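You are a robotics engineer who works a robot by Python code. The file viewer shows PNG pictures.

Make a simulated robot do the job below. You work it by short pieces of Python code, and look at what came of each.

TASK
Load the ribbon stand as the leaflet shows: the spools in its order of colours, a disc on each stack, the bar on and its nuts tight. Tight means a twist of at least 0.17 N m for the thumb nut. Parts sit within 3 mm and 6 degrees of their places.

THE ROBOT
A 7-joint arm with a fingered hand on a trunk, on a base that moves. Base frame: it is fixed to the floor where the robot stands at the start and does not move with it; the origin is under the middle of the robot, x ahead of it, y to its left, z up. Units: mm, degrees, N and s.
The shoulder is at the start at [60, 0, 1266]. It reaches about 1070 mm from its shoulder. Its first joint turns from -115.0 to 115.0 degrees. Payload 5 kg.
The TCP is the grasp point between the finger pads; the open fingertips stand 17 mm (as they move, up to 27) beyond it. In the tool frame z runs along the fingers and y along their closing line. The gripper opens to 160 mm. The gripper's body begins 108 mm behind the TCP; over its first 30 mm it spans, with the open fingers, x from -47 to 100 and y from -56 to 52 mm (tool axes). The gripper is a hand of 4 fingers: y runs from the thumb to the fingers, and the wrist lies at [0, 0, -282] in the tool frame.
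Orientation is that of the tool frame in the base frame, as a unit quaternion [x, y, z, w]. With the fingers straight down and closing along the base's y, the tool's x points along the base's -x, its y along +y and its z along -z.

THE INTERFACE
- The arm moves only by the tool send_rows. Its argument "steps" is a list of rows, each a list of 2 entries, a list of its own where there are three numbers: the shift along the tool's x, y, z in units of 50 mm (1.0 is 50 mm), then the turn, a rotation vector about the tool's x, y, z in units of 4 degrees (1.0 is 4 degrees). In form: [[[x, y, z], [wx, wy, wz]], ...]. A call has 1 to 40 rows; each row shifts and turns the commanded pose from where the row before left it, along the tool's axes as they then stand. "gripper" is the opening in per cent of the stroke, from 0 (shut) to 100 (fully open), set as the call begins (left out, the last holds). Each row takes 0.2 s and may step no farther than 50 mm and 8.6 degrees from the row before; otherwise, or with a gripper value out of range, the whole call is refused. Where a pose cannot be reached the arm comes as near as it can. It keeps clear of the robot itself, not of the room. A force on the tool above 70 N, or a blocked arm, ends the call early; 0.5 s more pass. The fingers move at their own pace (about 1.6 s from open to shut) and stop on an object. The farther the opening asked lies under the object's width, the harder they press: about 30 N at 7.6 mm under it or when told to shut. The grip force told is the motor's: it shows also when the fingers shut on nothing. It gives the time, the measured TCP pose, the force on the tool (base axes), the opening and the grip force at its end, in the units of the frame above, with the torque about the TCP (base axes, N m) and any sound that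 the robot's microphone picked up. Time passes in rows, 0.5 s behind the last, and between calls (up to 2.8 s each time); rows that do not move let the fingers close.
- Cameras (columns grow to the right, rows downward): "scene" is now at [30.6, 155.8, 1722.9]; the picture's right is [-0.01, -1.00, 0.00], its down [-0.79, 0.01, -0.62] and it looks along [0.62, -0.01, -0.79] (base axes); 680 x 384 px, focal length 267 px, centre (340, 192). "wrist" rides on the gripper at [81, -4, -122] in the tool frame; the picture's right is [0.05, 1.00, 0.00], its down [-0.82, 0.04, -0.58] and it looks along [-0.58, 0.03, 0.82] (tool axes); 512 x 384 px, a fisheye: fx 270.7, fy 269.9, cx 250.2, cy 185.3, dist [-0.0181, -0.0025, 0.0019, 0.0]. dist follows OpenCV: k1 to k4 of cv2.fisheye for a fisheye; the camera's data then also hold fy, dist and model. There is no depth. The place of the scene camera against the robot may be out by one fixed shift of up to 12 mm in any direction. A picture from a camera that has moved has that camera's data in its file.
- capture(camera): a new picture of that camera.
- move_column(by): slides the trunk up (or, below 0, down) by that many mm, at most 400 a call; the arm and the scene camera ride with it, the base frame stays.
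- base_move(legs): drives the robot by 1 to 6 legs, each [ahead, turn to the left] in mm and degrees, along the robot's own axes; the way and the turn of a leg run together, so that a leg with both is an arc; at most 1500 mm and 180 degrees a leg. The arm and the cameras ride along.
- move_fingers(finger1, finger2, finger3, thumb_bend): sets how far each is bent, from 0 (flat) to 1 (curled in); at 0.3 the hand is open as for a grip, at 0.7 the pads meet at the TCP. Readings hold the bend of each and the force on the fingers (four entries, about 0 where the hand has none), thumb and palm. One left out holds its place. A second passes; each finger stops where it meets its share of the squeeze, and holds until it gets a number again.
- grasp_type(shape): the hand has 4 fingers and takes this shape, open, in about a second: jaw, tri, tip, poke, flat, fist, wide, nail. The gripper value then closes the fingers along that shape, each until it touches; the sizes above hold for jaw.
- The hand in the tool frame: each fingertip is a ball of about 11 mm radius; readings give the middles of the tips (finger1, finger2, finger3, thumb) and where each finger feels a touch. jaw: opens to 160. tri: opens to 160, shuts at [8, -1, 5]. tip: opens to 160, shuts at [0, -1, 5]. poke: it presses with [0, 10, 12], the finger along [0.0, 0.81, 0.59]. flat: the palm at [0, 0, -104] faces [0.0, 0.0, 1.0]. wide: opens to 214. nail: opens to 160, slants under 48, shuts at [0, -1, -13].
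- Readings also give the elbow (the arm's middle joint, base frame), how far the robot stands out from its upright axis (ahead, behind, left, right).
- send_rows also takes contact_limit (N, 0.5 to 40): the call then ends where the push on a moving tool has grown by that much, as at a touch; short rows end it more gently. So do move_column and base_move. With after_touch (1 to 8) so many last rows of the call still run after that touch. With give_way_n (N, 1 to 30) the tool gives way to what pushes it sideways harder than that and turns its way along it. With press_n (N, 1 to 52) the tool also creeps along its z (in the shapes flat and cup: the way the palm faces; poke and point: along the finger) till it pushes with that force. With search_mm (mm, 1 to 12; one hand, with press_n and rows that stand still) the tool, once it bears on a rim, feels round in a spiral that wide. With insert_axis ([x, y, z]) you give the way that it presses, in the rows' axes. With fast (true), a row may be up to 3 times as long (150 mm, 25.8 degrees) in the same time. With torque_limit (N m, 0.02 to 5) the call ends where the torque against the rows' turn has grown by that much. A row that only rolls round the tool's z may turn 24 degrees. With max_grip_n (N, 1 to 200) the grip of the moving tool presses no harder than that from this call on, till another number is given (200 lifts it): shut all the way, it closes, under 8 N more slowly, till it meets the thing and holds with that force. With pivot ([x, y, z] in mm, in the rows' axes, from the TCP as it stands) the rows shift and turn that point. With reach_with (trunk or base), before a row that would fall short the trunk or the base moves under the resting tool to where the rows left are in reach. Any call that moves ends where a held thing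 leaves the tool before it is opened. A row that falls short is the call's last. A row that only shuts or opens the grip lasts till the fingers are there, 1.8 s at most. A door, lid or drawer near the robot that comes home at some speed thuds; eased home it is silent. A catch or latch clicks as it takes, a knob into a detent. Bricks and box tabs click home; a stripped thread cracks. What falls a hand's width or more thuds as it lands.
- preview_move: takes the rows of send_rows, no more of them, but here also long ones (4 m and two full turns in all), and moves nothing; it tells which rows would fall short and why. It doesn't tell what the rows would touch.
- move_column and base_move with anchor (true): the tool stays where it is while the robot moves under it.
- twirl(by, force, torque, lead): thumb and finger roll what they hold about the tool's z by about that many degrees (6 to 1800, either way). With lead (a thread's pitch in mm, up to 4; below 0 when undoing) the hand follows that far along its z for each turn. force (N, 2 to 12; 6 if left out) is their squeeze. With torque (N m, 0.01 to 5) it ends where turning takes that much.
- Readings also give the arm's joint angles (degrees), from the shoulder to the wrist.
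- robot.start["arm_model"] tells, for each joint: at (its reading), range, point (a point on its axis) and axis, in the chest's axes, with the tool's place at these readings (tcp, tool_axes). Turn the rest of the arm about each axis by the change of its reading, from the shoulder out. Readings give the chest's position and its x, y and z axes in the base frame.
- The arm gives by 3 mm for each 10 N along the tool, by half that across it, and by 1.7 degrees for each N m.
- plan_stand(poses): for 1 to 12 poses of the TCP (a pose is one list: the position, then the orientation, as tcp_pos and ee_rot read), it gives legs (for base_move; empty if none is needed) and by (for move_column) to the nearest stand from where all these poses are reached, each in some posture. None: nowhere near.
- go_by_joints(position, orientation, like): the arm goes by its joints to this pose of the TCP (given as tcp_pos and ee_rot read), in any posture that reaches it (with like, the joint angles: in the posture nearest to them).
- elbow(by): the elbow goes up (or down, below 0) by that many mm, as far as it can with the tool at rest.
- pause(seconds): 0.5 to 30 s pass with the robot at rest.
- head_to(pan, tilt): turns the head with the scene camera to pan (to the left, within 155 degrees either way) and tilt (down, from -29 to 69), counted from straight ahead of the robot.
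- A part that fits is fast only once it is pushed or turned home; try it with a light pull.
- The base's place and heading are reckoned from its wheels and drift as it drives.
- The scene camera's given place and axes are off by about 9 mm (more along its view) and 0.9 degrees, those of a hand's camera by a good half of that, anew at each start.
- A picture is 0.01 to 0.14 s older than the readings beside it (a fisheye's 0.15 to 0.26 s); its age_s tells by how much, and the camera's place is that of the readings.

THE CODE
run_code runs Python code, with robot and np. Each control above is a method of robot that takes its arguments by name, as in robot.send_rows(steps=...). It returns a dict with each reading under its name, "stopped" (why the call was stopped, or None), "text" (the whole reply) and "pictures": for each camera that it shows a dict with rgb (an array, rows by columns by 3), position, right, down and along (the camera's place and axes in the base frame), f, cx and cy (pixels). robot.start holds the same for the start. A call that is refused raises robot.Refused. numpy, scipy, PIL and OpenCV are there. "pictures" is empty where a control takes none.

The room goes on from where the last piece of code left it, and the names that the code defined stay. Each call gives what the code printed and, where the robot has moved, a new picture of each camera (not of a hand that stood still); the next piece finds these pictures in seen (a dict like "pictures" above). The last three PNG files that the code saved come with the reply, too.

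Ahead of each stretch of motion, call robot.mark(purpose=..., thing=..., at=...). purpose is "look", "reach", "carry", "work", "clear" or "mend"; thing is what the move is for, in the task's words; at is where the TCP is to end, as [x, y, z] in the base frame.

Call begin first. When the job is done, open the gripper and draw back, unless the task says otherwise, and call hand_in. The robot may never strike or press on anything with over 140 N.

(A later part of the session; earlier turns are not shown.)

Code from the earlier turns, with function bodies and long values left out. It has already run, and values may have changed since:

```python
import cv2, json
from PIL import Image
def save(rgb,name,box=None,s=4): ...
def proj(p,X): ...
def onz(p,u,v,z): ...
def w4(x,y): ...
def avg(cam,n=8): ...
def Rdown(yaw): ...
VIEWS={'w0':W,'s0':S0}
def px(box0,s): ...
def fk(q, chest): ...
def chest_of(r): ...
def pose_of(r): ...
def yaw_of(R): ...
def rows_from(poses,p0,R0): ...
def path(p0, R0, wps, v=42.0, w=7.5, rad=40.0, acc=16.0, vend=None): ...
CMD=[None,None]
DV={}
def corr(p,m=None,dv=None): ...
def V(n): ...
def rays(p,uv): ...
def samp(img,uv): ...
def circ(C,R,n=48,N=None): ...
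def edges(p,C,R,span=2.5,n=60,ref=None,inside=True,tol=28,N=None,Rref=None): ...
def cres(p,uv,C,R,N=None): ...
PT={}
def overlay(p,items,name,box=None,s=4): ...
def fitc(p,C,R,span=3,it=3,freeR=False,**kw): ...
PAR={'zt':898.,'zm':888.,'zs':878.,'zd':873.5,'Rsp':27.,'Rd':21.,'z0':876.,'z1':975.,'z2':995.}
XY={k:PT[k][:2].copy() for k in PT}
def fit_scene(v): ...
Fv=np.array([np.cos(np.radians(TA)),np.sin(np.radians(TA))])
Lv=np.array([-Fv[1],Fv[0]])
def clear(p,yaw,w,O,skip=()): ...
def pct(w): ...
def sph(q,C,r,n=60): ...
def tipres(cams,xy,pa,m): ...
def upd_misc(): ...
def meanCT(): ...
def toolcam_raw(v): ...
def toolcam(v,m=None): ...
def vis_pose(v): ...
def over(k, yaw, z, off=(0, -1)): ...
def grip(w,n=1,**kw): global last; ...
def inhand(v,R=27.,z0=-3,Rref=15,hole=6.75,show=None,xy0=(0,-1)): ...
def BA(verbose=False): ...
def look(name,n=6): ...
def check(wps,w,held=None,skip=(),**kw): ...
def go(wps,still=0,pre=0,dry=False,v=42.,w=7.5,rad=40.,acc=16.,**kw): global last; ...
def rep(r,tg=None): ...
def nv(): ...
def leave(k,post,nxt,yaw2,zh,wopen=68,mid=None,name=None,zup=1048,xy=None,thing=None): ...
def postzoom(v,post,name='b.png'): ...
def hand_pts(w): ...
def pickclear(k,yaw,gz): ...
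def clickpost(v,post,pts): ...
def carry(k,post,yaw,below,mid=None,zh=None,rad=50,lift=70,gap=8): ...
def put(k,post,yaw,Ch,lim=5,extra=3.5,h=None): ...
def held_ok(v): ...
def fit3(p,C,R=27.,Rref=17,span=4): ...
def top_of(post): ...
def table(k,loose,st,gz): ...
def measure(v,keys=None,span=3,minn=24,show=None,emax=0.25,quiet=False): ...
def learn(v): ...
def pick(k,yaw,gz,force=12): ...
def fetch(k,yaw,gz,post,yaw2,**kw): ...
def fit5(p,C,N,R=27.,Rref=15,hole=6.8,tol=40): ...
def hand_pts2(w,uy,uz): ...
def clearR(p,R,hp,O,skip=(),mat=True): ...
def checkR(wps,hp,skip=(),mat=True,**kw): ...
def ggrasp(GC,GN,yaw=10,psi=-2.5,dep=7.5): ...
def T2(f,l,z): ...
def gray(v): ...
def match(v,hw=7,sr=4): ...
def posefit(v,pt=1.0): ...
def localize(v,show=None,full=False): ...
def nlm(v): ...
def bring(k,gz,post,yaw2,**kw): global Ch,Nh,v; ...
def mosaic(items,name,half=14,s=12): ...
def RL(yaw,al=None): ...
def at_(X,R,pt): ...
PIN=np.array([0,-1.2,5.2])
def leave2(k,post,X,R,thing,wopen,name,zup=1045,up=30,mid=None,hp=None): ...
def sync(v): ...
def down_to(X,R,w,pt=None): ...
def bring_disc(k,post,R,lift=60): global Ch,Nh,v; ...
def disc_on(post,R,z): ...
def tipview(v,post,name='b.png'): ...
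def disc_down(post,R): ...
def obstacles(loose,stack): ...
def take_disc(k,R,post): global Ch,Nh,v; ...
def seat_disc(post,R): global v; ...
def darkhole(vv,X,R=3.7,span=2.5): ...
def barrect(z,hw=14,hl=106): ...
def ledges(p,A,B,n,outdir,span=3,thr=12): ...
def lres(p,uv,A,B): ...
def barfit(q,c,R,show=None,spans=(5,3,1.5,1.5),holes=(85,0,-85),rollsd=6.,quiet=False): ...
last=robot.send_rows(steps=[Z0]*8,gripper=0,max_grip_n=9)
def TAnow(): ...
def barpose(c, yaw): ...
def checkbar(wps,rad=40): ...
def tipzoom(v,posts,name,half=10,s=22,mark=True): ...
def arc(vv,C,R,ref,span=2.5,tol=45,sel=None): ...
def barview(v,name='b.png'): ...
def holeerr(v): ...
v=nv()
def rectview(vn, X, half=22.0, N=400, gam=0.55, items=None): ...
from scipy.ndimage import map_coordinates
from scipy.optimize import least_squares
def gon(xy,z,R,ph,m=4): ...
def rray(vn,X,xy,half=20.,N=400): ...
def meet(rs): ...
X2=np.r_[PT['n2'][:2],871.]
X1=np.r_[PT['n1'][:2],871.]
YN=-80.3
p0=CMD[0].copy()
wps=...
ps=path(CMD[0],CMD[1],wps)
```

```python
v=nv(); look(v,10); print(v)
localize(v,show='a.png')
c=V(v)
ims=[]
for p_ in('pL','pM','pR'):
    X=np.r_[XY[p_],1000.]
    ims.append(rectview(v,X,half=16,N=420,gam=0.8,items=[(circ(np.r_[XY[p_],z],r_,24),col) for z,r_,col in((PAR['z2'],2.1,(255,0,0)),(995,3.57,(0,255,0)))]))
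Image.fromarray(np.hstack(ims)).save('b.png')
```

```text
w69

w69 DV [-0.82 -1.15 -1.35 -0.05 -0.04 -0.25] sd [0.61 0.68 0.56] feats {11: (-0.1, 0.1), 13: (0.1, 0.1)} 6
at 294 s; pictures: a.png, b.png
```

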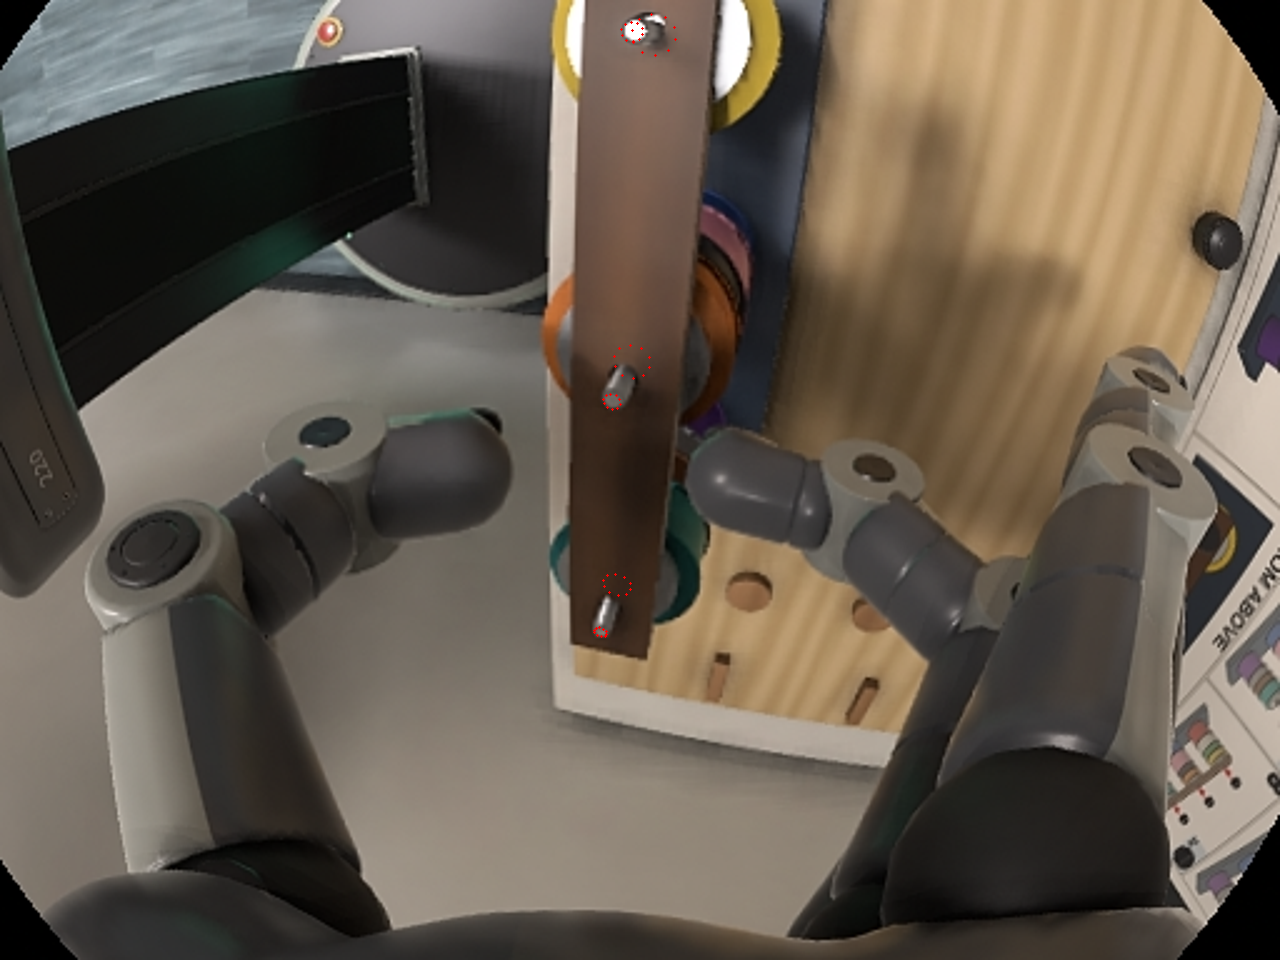

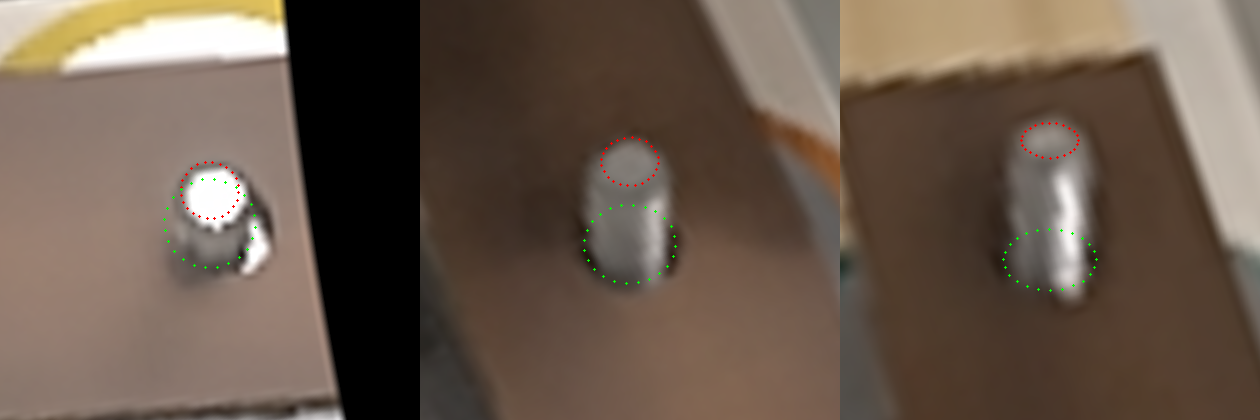

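```python
STUD={'w':'w69'}
hov=np.r_[PT['n2'][:2],930.]
robot.mark(purpose='reach',thing='thumb nut',at=[589.3,381.0,882.])
go([(np.r_[XY['pM']+40*Lv[:2],1034.],CMD[1]),(np.r_[XY['pL']+55*Lv[:2],1034.],YN),(np.r_[PT['n2'][:2],970.],YN),(hov,YN)])
last=robot.grasp_type(shape='tip'); rep(last); print(last['fingertips'])
v=nv(); look(v,6); save(VIEWS[v]['rgb'],'a.png',(0,0,512,384),2); print(v)
```

```text
t296.6 stop=None tcp=[590.1 384.1 930.6] yaw=-80.4 tilt=[-0.15 -0.17] F=[0.6, 0.0, -0.6] T=[0.02, -0.02, 0.01] w=34.5 ff=[0.0, 0.0, 0.0, 0.0, 0.0, 0.1] q=[-44.6, 27.1, -11.8, 115.6, -2.9, 44.5, 18.0] elb=[382.5, 206.7, 1501.2] err=[0.8 3.1 0.6]
t297.5 stop=None tcp=[589.9 384.  931. ] yaw=-80.4 tilt=[-0.07 -0.09] F=[0.3, 0.6, -0.3] T=[-0.02, -0.03, -0.01] w=158.9 ff=[0.0, 0.1, 0.0, 0.0, 0.0, 0.1] q=[-44.5, 27.0, -11.8, 115.7, -2.8, 44.4, 18.0] elb=[381.9, 206.3, 1499.2]
[[30.2, 120.9, -12.8], [0.2, 86.2, 7.4], [-29.9, 122.1, -13.4], [0.7, -89.8, 4.9]]
w70
at 298 s; pictures: scene, wrist, a.png
```

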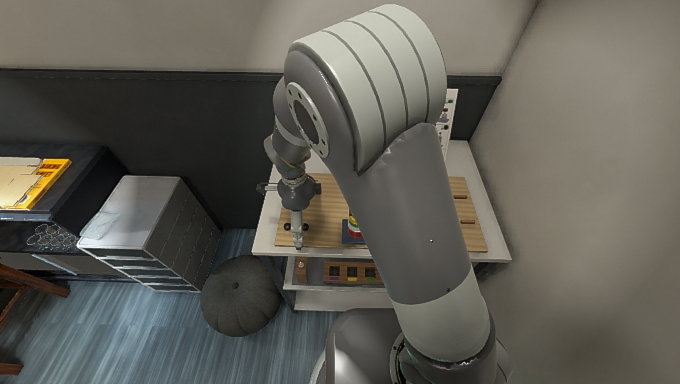

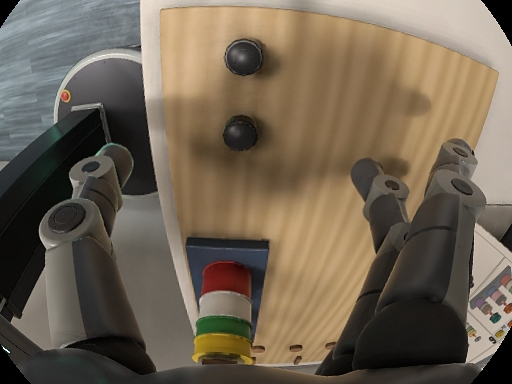

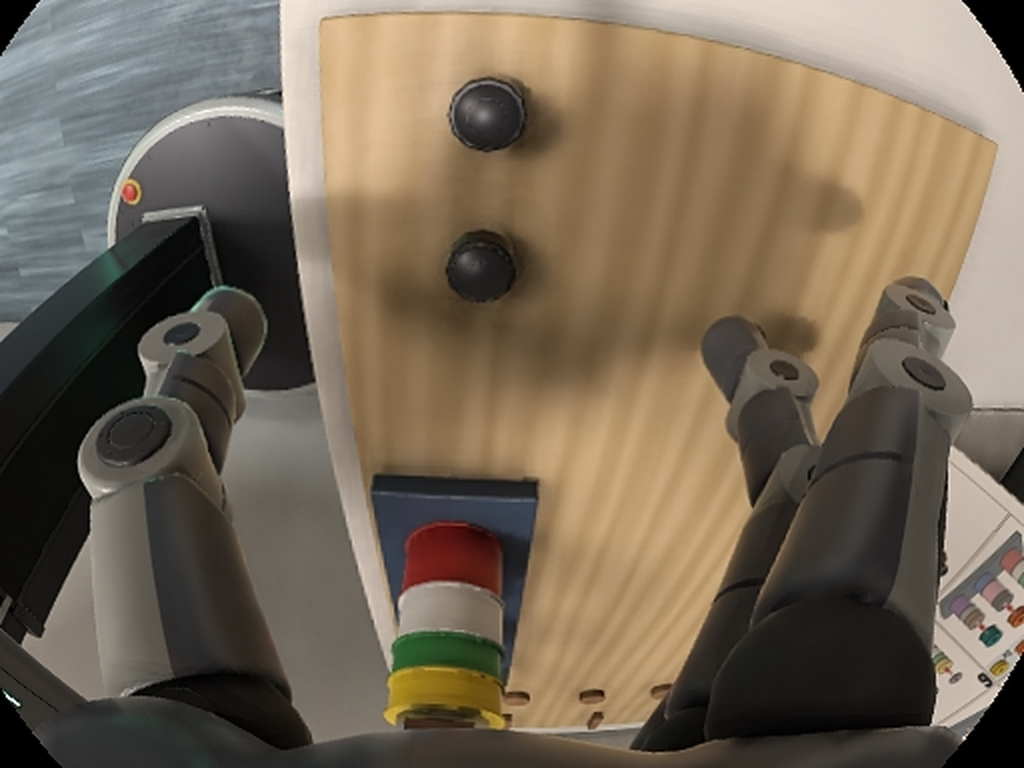

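```python
localize(v)
def nutitems(xy,ph=0,zt=877.5,R=12.35): return [(gon(xy,zt,R,ph,3),(255,0,0)),(gon(xy,zt-10,R,ph,3),(0,255,0))]
ims=[rectview(v,np.r_[PT[b][:2],873.],half=18,N=600,gam=.5,items=nutitems(PT[b][:2])) for b in('n1','n2')]
Image.fromarray(np.hstack(ims)).save('a.png')
print(V(v)['position'],vis_pose(v)[0])
```

```text
w70 DV [0. 0. 0. 0. 0. 0.] sd [1. 1. 1.] feats {} 0
[ 577.91  463.18 1053.3 ] [591.18 383.25 931.29]
at 298 s; pictures: a.png
```

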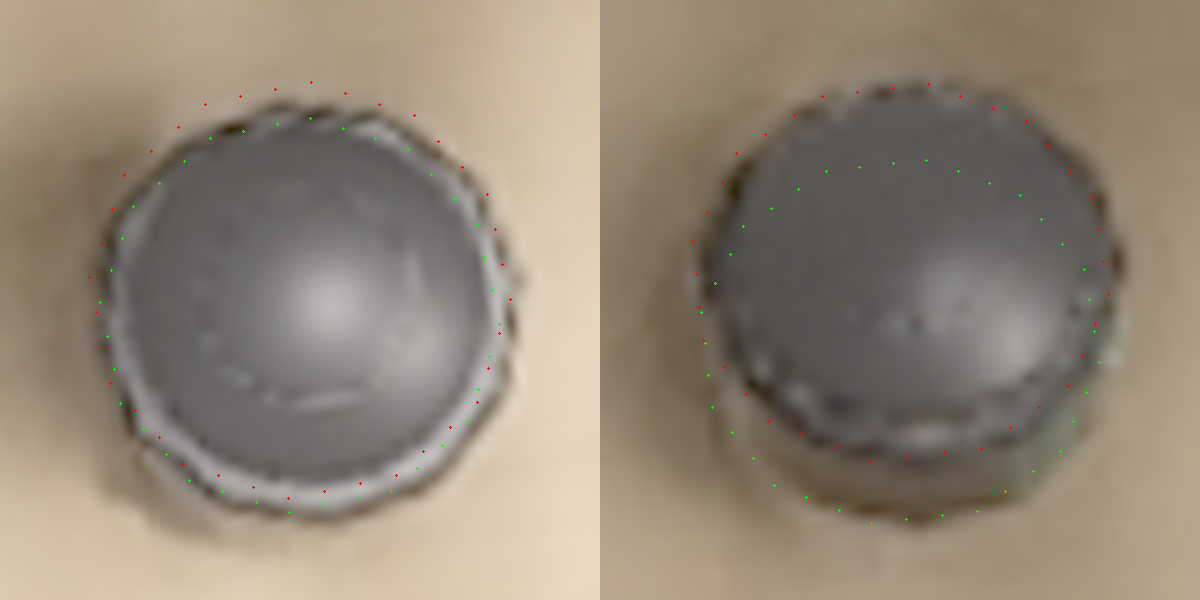

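```python
ims=[np.array(Image.fromarray(VIEWS[a]['rgb'])) for a in('w61','w63','w55','w30')]
Image.fromarray(np.vstack([np.hstack(ims[:2]),np.hstack(ims[2:])])).resize((1280,960),Image.BICUBIC).save('a.png')
```

```text
at 298 s; pictures: a.png
```

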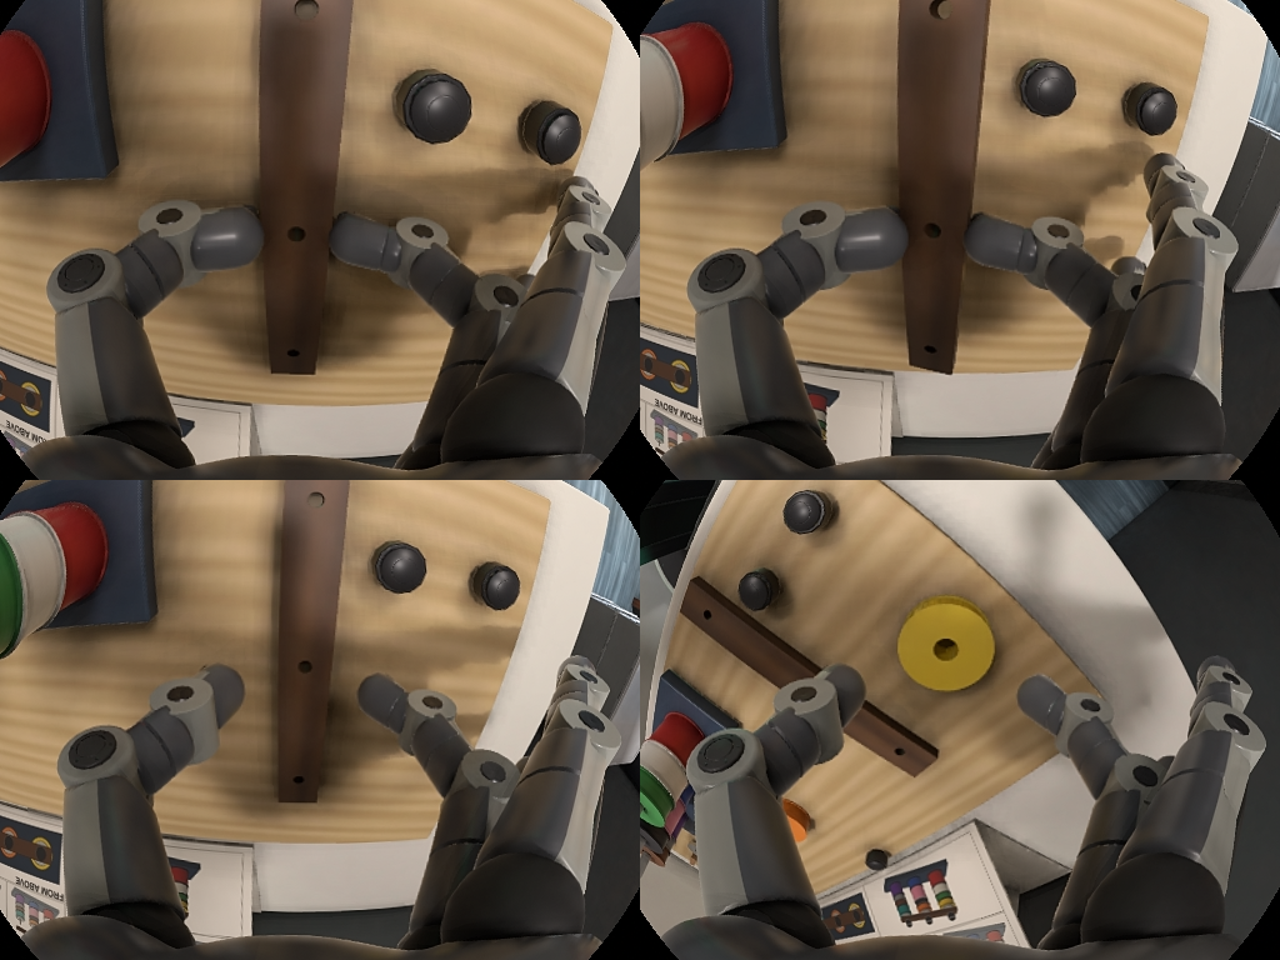

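```python
def lum(c): 
    a=np.asarray(c['rgb']).astype(float); return a@np.array([.3,.5,.2])
def find_edges(c,P,Nn,span=2.5,pol=1,ming=6,img=None):
    # P 3D points, Nn outward 3D normals; returns image points and image normals
    I=lum(c) if img is None else img
    u=proj(c,P); T=np.cross(Nn,[0,0,1.]); t=proj(c,P+0.1*T)-u; t/=np.linalg.norm(t,axis=1)[:,None]
    n=np.c_[-t[:,1],t[:,0]]; sg=np.sign(((proj(c,P+0.1*Nn)-u)*n).sum(1)); n*=sg[:,None]
    s=np.arange(-span-.5,span+.51,0.125); out=[]
    for i in range(len(P)):
        if not(3<u[i,0]<508 and 3<u[i,1]<380): continue
        q=u[i]+s[:,None]*n[i]; pr=map_coordinates(I,[q[:,1],q[:,0]],order=3)
        g=pol*(pr[8:]-pr[:-8]); k=np.argmax(g)
        if g[k]<ming or k in(0,len(g)-1): continue
        out.append((i,u[i]+s[k+4]*n[i],n[i],g[k]))
    return out
def gonN(ph,m=4):
    t=np.radians(ph+30*np.arange(12)+15); return np.repeat(np.c_[np.cos(t),np.sin(t),0*t],m,0)
def gonP(xy,z,R,ph,m=4):
    t=np.radians(ph+30*np.arange(13)); Vx=np.c_[xy[0]+R*np.cos(t),xy[1]+R*np.sin(t),np.full(13,z)]
    return np.vstack([Vx[i]+(Vx[i+1]-Vx[i])*(np.arange(m)[:,None]+.5)/m for i in range(12)])
VS=['w61','w63','w55','w30','w70']
# mat left edge, first guess
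c=V('w70'); A=onz(c,200,6.5,863); B=onz(c,480,61,863); print(A@Fv[:3] if len(Fv)==3 else A[:2]@Fv,A[:2]@Lv[:2],B[:2]@Fv[:2],B[:2]@Lv[:2])
F3=np.r_[Fv[:2],0]; L3=np.r_[Lv[:2],0]
for a in VS:
    c=V(a); fs=np.arange(600,740,4.); P=fs[:,None]*F3+A[:2]@Lv[:2]*L3+[0,0,863]
    im=np.asarray(c['rgb']).astype(float)[...,2]
    E=find_edges(c,P,np.tile(L3,(len(P),1)),span=7,ming=15,img=im)
    Q=np.array([onz(c,*e[1],863) for e in E]); 
    print(a,len(Q),np.round(Q@F3,0)[::4],np.round(Q@L3,1)[::4])
```

```text
612.4530473756848 368.58412731568956 849.7146219466796 371.7007222809116
w61 33 [600. 616. 632. 648. 664. 684. 700. 716. 735.] [366.7 366.7 367.  363.1 367.2 367.1 367.2 367.4 376. ]
w63 33 [600. 616. 632. 648. 664. 681. 704. 720. 736.] [366.5 366.6 366.7 366.7 366.8 374.7 369.5 367.3 367.4]
w55 35 [600. 616. 632. 648. 664. 680. 696. 712. 728.] [366.  366.2 366.3 366.4 366.9 366.8 367.1 367.3 367.8]
w30 18 [668. 684. 700. 716. 732.] [369.1 369.3 369.5 369.5 369.7]
w70 35 [600. 616. 632. 648. 664. 680. 696. 712. 728.] [369.2 369.2 369.4 369.9 369.8 369.7 370.  370.1 369.9]
at 298 s; pictures: none, as the robot has not moved
```

```python
def ortho(vn,z,f0,f1,l0,l1,s=5,gam=0.8):
    c=V(vn) if isinstance(vn,str) else vn
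    fs=f1-(np.arange(int((f1-f0)*s))+.5)/s; ls=l1-(np.arange(int((l1-l0)*s))+.5)/s
    P=fs[:,None,None]*F3+ls[None,:,None]*L3+[0,0,z]
    u=proj(c,P.reshape(-1,3)).reshape(len(fs),len(ls),2).astype(np.float32)
    im=cv2.remap(np.asarray(c['rgb']).astype(np.float32),u[...,0],u[...,1],cv2.INTER_CUBIC)
    return (255*(np.clip(im,0,255)/255)**gam).astype(np.uint8)
ims=[ortho(a,863,580,700,140,385,s=4) for a in('w61','w55','w70')]
Image.fromarray(np.vstack(ims)).save('a.png')
```

```text
at 298 s; pictures: a.png
```

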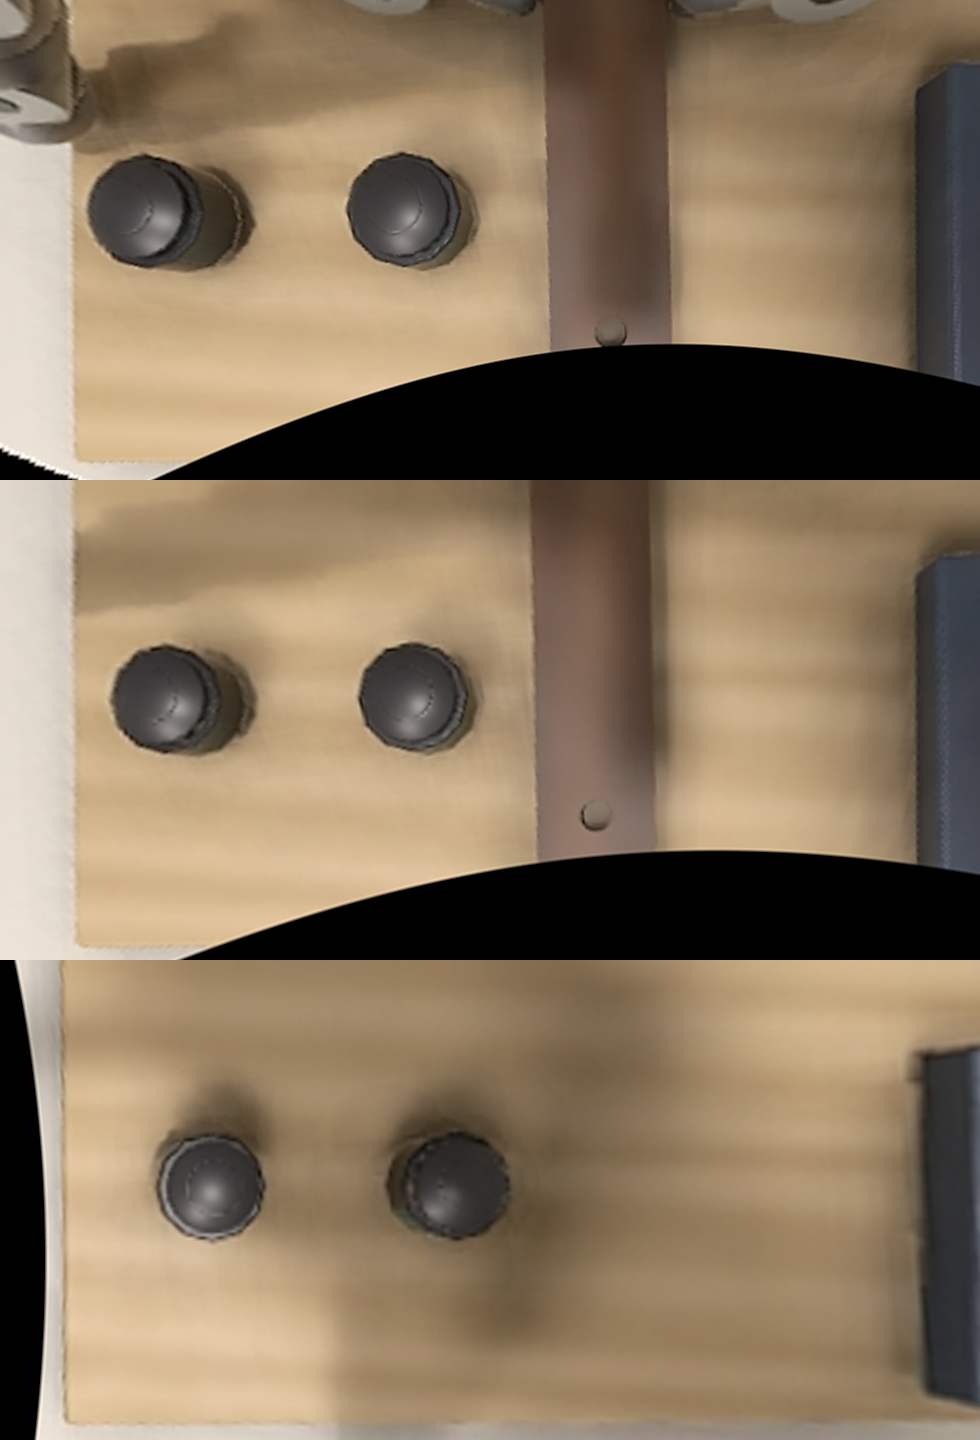

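```python
sync(v)
PT['n2'][:2]-=0.4*Fv[:2]
R=Rdown(YN); tg=at_(np.r_[PT['n2'][:2],0],R,PIN); tg[2]=887.
go([(tg,R)],v=6.5,acc=5,gripper=pct(40),still=1,contact_limit=4)
print(last['fingertips'])
v=nv(); look(v,8); print(v)
ims=[rectview(v,np.r_[PT[b][:2],873.],half=18,N=600,gam=.5,items=nutitems(PT[b][:2])) for b in('n1','n2')]
Image.fromarray(np.hstack(ims)).save('a.png')
print(V(v)['position'],vis_pose(v)[0])
```

```text
vis [591.18 383.25 931.29] yaw -80.40 tilt [-0.08 -0.12] vis-read [ 1.28 -0.75  0.29] vis-cmd [1.88 2.25 1.29]
t300.2 stop=None tcp=[590.  380.6 886.6] yaw=-80.4 tilt=[-0.07 -0.09] F=[-0.9, 0.0, 0.7] T=[0.0, -0.02, 0.01] w=41.7 ff=[0.0, 0.0, 0.0, 0.0, 0.1, 0.0] q=[-43.3, 31.8, -10.3, 116.6, 0.5, 37.7, 18.6] elb=[401.5, 223.9, 1479.2] err=[-0.09 -0.54 -0.4 ]
[[30.5, 122.7, -12.9], [0.3, 27.6, 6.0], [-29.1, 122.6, -12.5], [-0.3, -35.6, 4.4]]
w71
[ 576.86  459.99 1008.6 ] [590.05 380.32 886.4 ]
at 300 s; pictures: scene, wrist, a.png
```

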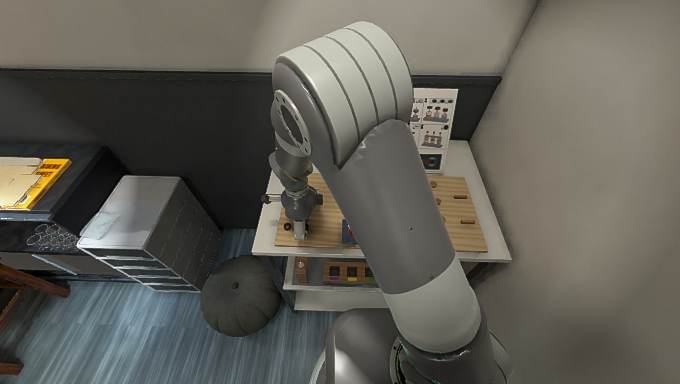

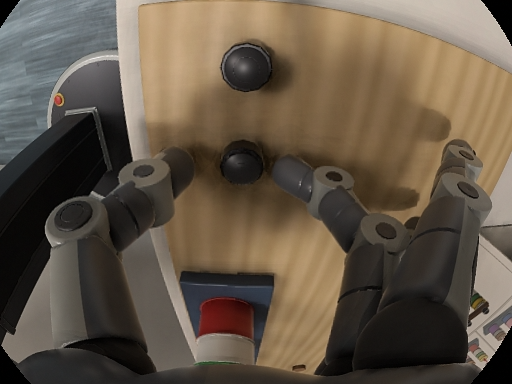

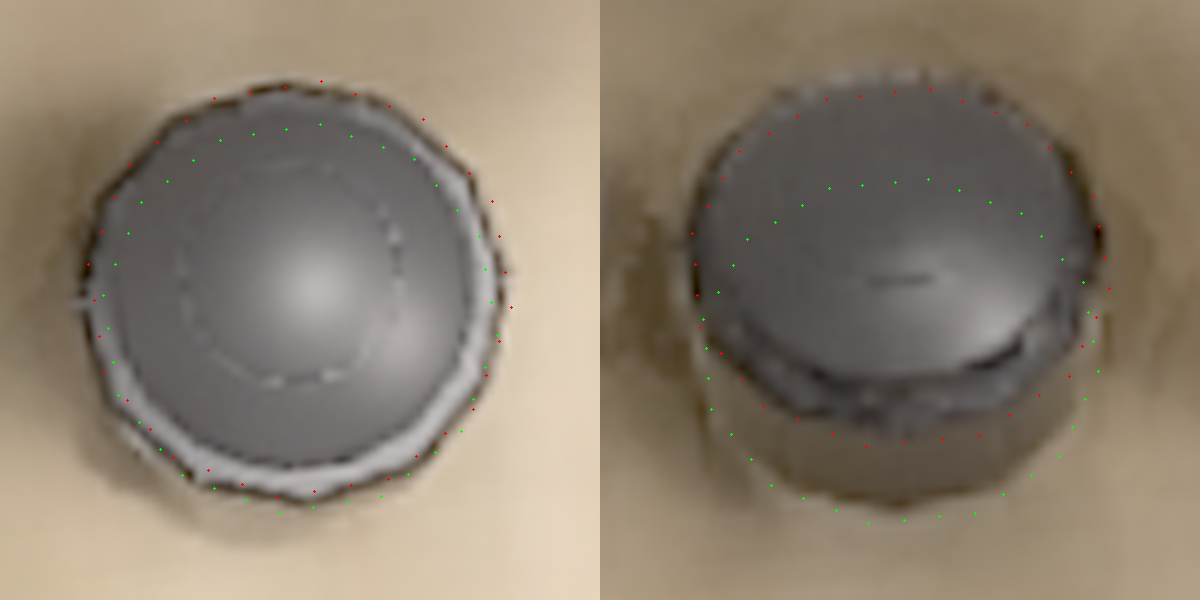

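```python
def nut_edges(c,xy,zt,R,ph,span=2.0,m=3,hk=10.):
    P=gonP(xy,zt,R,ph,m); Nn=gonN(ph,m); tocam=c['position']-np.r_[xy,zt]; el=np.degrees(np.arctan2(tocam[2],np.hypot(*tocam[:2]))); th=tocam*[1,1,0]; th/=np.linalg.norm(th)
    k=Nn@tocam-12   # >0: side face visible
    out=[]
    far=(k<0)&((Nn@th>-0.75)|(el>56))
    for e in find_edges(c,P[far],Nn[far],span): out.append((0,np.flatnonzero(far)[e[0]],e[1],e[2]))
    near=k>0.25*np.linalg.norm(tocam)
    if near.any():
        for e in find_edges(c,P[near]-[0,0,hk],Nn[near],min(span,1.5),ming=5): out.append((1,np.flatnonzero(near)[e[0]],e[1],e[2]))
    return out
def nut_res(c,E,xy,zt,R,ph,m=3,hk=10.):
    P=gonP(xy,zt,R,ph,m); idx=np.array([e[1] for e in E]); lo=np.array([e[0] for e in E])
    Q=P[idx]-np.c_[0*lo,0*lo,lo*hk]; u=proj(c,Q)
    return ((u-np.array([e[2] for e in E]))*np.array([e[3] for e in E])).sum(1)
def nut_fit(c,xy,zt,R=12.35,ph=None,freeR=True):
    best=None
    for ph0 in ([0,10,20] if ph is None else [ph]):
        x=np.r_[xy,ph0,R]
        for sp in(3,1.5,1.2):
            E=nut_edges(c,x[:2],zt,x[3],x[2],sp)
            s=least_squares(lambda y:np.r_[nut_res(c,E,y[:2],zt,y[3],y[2]),(y[3]-R)*(0.01 if freeR else 50)],x,loss='cauchy',f_scale=.25); x=s.x
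        e=np.median(abs(s.fun))
        if best is None or e<best[0]: best=(e,x,E)
    return best
for a in ['w55','w56','w61','w63','w30','w70','w71']:
    for b in('n1','n2'):
        try:
            e,x,E=nut_fit(V(a),PT[b][:2],878.)
            print(a,b,'f %.2f l %.2f ph %.1f R %.2f e %.2f n %d/%d'%(x[:2]@Fv[:2],x[:2]@Lv[:2],x[2]%30,x[3],e,len(E),sum(q[0] for q in E)))
        except Exception as ex: print(a,b,ex)
```

```text
w55 n1 f 642.77 l 333.17 ph 15.3 R 12.54 e 0.10 n 24/12
w55 n2 f 643.33 l 276.86 ph 10.0 R 12.63 e 0.06 n 24/3
w56 n1 f 644.35 l 332.96 ph 10.5 R 12.60 e 0.07 n 21/9
w56 n2 f 644.77 l 276.75 ph 9.5 R 12.57 e 0.05 n 21/0
w61 n1 f 643.82 l 334.14 ph 9.6 R 12.64 e 0.15 n 24/12
w61 n2 f 644.31 l 277.72 ph 9.9 R 12.66 e 0.07 n 27/6
w63 n1 f 644.54 l 333.51 ph 11.6 R 12.60 e 0.07 n 21/9
w63 n2 f 644.86 l 277.11 ph 9.9 R 12.66 e 0.07 n 18/0
w30 n1 f 642.85 l 333.01 ph 9.6 R 12.58 e 0.12 n 28/7
w30 n2 f 643.05 l 276.91 ph 8.6 R 12.48 e 0.16 n 24/12
w70 n1 f 643.48 l 334.46 ph 10.3 R 12.78 e 0.06 n 24/0
w70 n2 f 643.65 l 277.88 ph 8.8 R 12.72 e 0.12 n 27/9
w71 n1 f 644.22 l 333.28 ph 9.7 R 12.63 e 0.08 n 24/0
w71 n2 f 644.47 l 276.81 ph 9.1 R 12.74 e 0.10 n 26/11
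at 300 s; pictures: none, as the robot has not moved
```

```python
sync(v)
ZT=878.
PT['n1']=644.22*F3+333.28*L3+[0,0,ZT]; PT['n2']=644.47*F3+276.81*L3+[0,0,ZT]
YN=-65.3
R=Rdown(YN); tg=at_(PT['n2'],R,PIN); tg[2]=882.2
go([(tg,R)],v=4,w=5,acc=4,still=1)
v=nv(); look(v,5); print(v)
def nut_in_tool(v,b,zt=ZT):
    e,x,E=nut_fit(V(v),PT[b][:2],zt,R=12.68); p,R=vis_pose(v); X=R.inv().apply(np.r_[x[:2],zt]-p)
    print(b,'f %.2f l %.2f ph %.1f R %.2f e %.2f n %d'%(x[:2]@Fv[:2],x[:2]@Lv[:2],x[2]%30,x[3],e,len(E)),'tool',X); return X,x
nut_in_tool(v,'n1'); X,x=nut_in_tool(v,'n2'); print(last['fingertips'])
if abs(X[0])<1.2 and abs(X[1]+1.2)<2:
    grip(0,3,max_grip_n=9); print(last.get('touch'))
    v=nv(); look(v,6); print(v); nut_in_tool(v,'n1'); nut_in_tool(v,'n2')
    save(VIEWS[v]['rgb'],'a.png',(170,110,320,220),7)
```

```text
vis [590.05 380.32 886.4 ] yaw -80.35 tilt [-0.15  0.  ] vis-read [ 0.05 -0.28 -0.2 ] vis-cmd [-0.04 -0.82 -0.6 ]
t301.3 stop=None tcp=[588.4 381.1 881.9] yaw=-65.5 tilt=[-0.06 -0.1 ] F=[0.4, -0.4, -0.3] T=[-0.03, 0.0, 0.04] w=40.8 ff=[0.0, 0.1, 0.0, 0.0, 0.0, 0.0] q=[-40.3, 32.2, -6.4, 116.4, -3.2, 37.1, 7.3] elb=[411.4, 220.6, 1478.5] err=[-2.14  0.45 -0.3 ]
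w72
n1 f 642.85 l 333.47 ph 12.4 R 12.63 e 0.07 n 24 tool [53.37 12.73  4.07]
n2 f 644.27 l 277.04 ph 10.8 R 12.71 e 0.10 n 26 tool [-1.52 -0.45  4.25]
[[29.5, 125.7, -14.6], [-0.4, 30.3, 5.8], [-29.8, 121.9, -12.9], [0.6, -34.0, 4.0]]
at 301 s; pictures: scene, wrist
```

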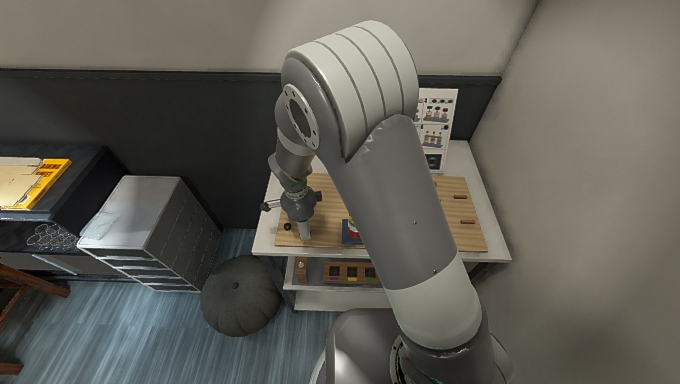

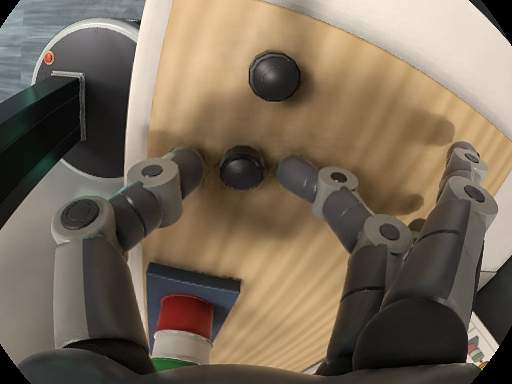

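```python
sync(v)
d=CMD[1].apply([X[0],X[1]+1.2,0]); d[2]=0
go([(CMD[0]+d,CMD[1])])
grip(0,3,max_grip_n=9); print(last.get('touch'))
v=nv(); look(v,6); print(v); nut_in_tool(v,'n1'); nut_in_tool(v,'n2')
save(VIEWS[v]['rgb'],'a.png',(170,110,320,220),7)
```

```text
vis [589.   381.93 882.25] yaw -65.47 tilt [ 0.   -0.19] vis-read [0.6  0.83 0.35] vis-cmd [-1.54  1.27  0.05]
t302.0 stop=None tcp=[590.2 381.1 882. ] yaw=-65.6 tilt=[-0.06 -0.1 ] F=[-1.0, -0.9, 0.7] T=[-0.01, -0.03, -0.01] w=40.8 ff=[0.0, 0.0, 0.1, 0.0, 0.0, 0.0] q=[-40.0, 32.2, -6.4, 116.2, -3.1, 37.1, 7.0] elb=[410.3, 218.9, 1476.2] err=[-0.11  0.24 -0.25]
t304.1 stop=None tcp=[590.2 380.8 881.8] yaw=-65.6 tilt=[-0.06 -0.1 ] F=[0.03, 0.04, -0.02] T=[0.05, 0.01, 0.0] w=21.9 ff=[0.0, 7.8, 0.0, 0.0, 7.8, 0.0] q=[-40.0, 32.2, -6.4, 116.3, -3.1, 37.1, 7.1] elb=[410.3, 218.9, 1476.2]
[[29.7, 104.0, 0.1], [-0.4, 20.2, 5.9], [-30.3, 103.9, 1.4], [-0.1, -21.6, 3.1]] ['chest axes: [[0.9784, 0.2066, -0.0001], [-0.2066, 0.9784, -0.0002], [0.0, 0.0002, 1.0]]', 'head pan, tilt: [-0.5, 51.9]']
[None, [1.7, 12.7, 5.5], None, [0.8, -11.8, 3.7]]
w73
n1 f 643.45 l 333.98 ph 9.1 R 12.66 e 0.06 n 21 tool [54.78 12.65  4.19]
n2 f 645.04 l 278.16 ph 13.2 R 12.37 e 0.11 n 16 tool [ 0.43 -0.15  4.26]
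at 304 s; pictures: scene, wrist, a.png
```

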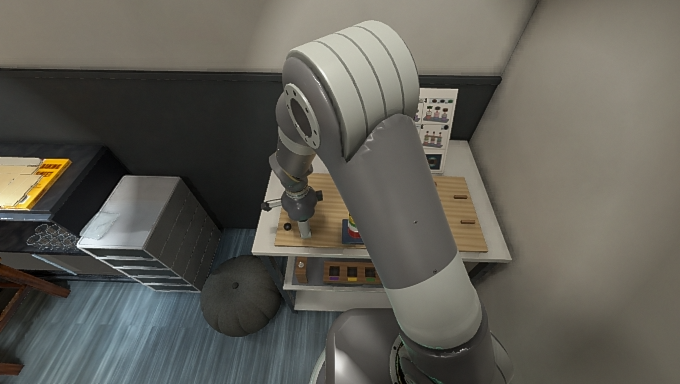

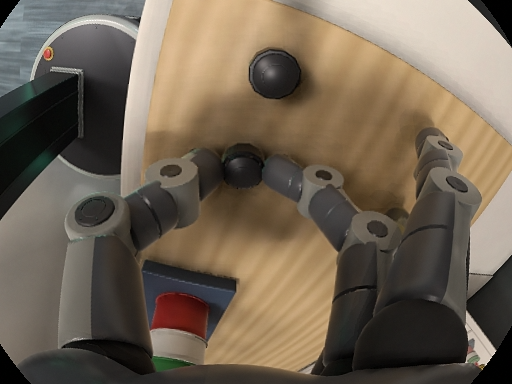

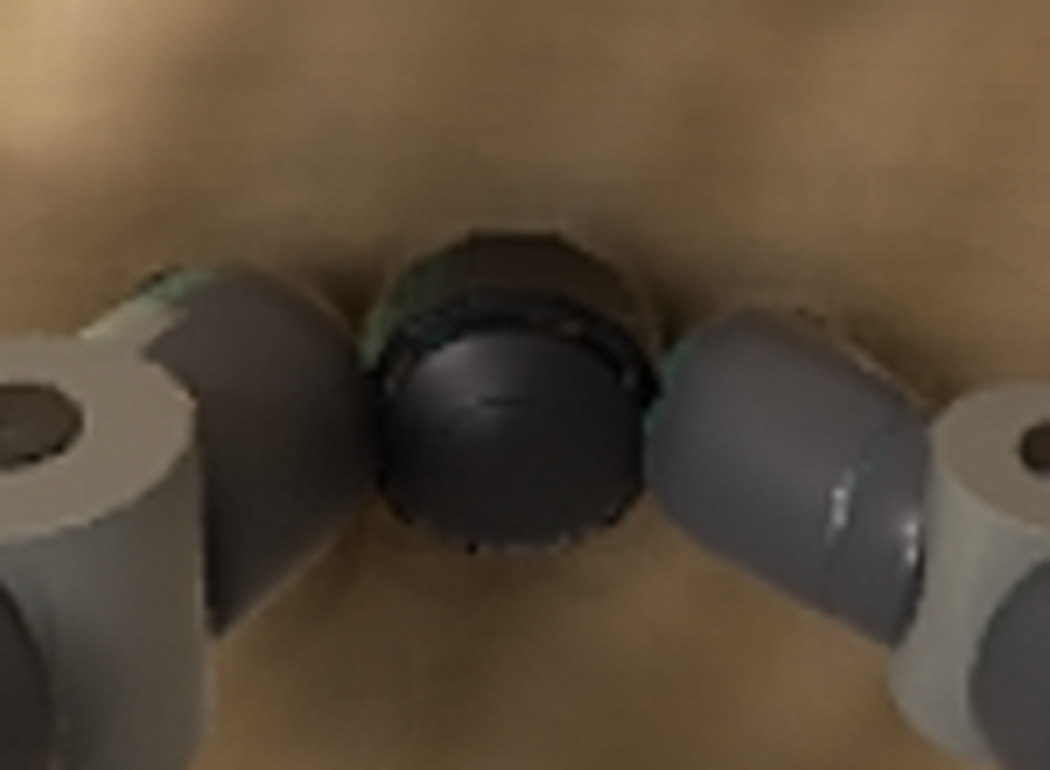

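```python
sync(v); NH={'X':np.array([0.4,-0.15,4.25])}; vgrip=v
R=Rdown(YN); tg=at_(np.r_[XY['pM'],0],R,NH['X']); tg[2]=1044.
robot.mark(purpose='carry',thing='thumb nut',at=[float(tg[0]),float(tg[1]),1025.])
p0=CMD[0].copy()
go([(p0+[0,0,70],R),(np.r_[XY['pL']+85*Lv[:2],1052.],R),(np.r_[XY['pM']+25*Lv[:2],1052.],R),(tg,R)],v=36,acc=11,rad=50,still=1)
print(last.get('touch'),last['fingertips'])
v=nv(); look(v,8); print(v)
save(VIEWS[v]['rgb'],'a.png',(170,90,320,220),7)
```

```text
vis [590.11 381.26 882.26] yaw -65.54 tilt [-0.1 -0.1] vis-read [-0.09  0.46  0.46] vis-cmd [-0.2   0.4   0.01]
t307.2 stop=None tcp=[ 624.1  130.4 1043.4] yaw=-65.1 tilt=[0.12 0.19] F=[-0.1, -0.2, 0.6] T=[-0.01, -0.03, 0.0] w=21.8 ff=[0.1, 7.8, 0.1, 0.0, 7.7, 0.0] q=[-22.0, 2.4, -19.4, 129.2, -13.8, 56.6, -26.2] elb=[314.0, 54.0, 1552.8] err=[ 2.59 -2.68 -0.6 ]
[None, [1.4, 13.6, 6.1], None, [1.4, -12.0, 4.0]] [[30.4, 94.6, 4.0], [-0.4, 20.2, 5.9], [-30.2, 102.6, 1.8], [-0.1, -21.6, 3.1]]
w74
at 307 s; pictures: scene, wrist, a.png
```

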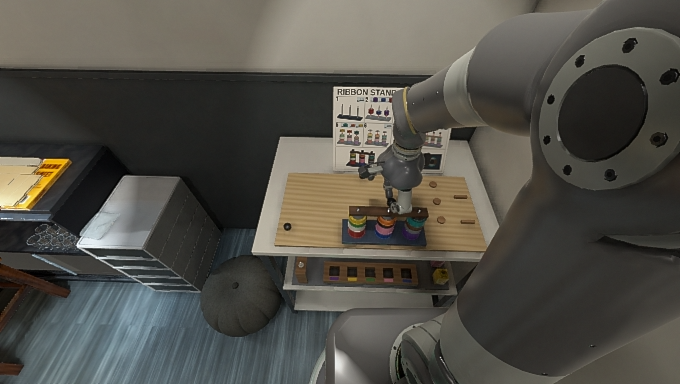

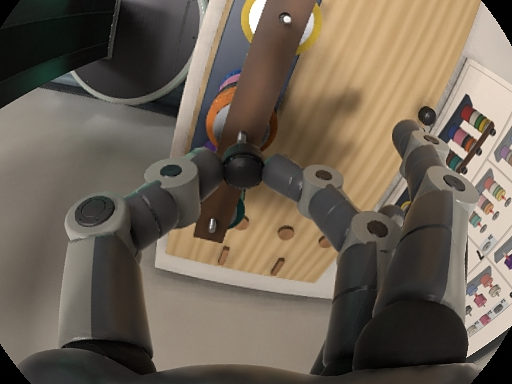

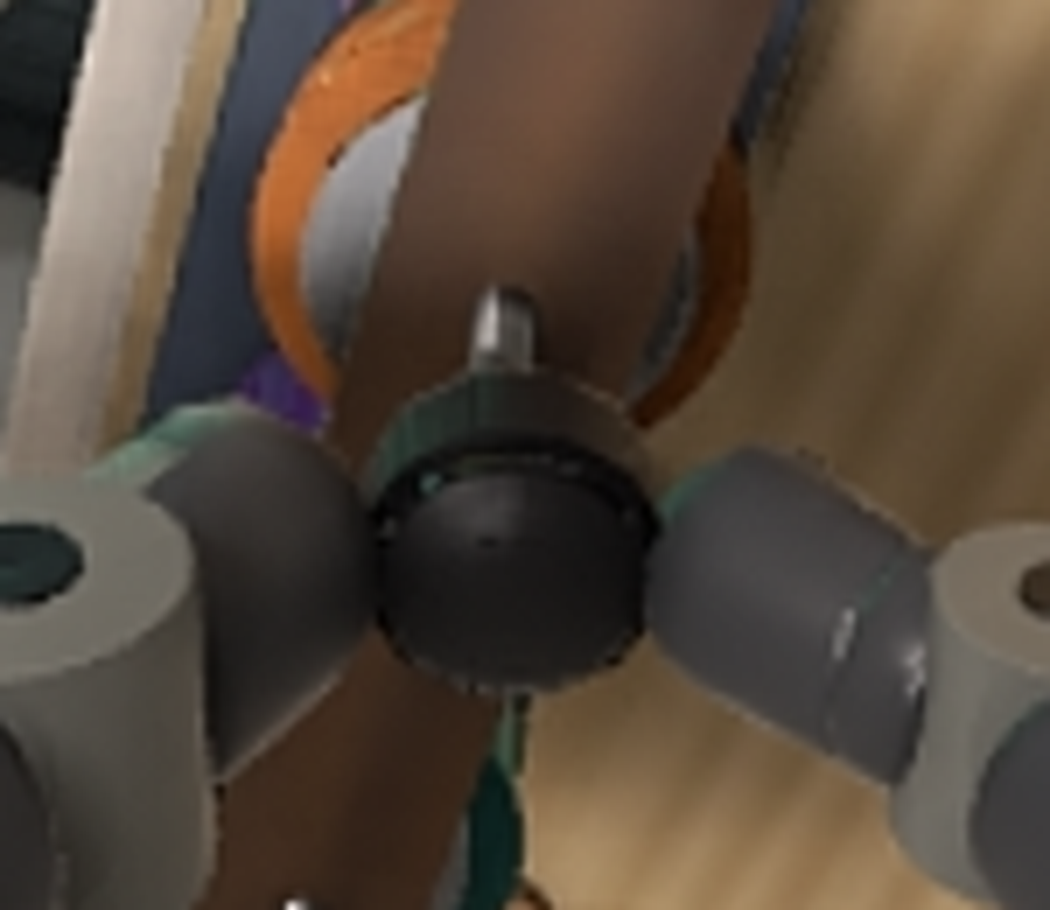

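```python
ZBAR=994.4
def studview(v,name='b.png',posts=('pL','pM','pR'),half=10,N=420):
    ims=[]
    for p_ in posts:
        X=np.r_[XY[p_],1003.]
        ims.append(rectview(v,X,half=half,N=N,gam=0.8,items=[(circ(np.r_[XY[p_],z],r_,24),col) for z,r_,col in((PAR['z2'],2.1,(255,0,0)),(PAR['z2']-1,3,(0,0,255)),(ZBAR,3.0,(0,255,0)))]))
    Image.fromarray(np.hstack(ims)).save(name)
localize(v,show='a.png'); studview(v)
```

```text
w74 DV [-1.44  1.69  0.51  0.14 -0.09  0.09] sd [0.89 1.16 0.62] feats {9: (0.3, -0.1), 10: (-0.1, 0.1)} 6
at 307 s; pictures: a.png, b.png
```

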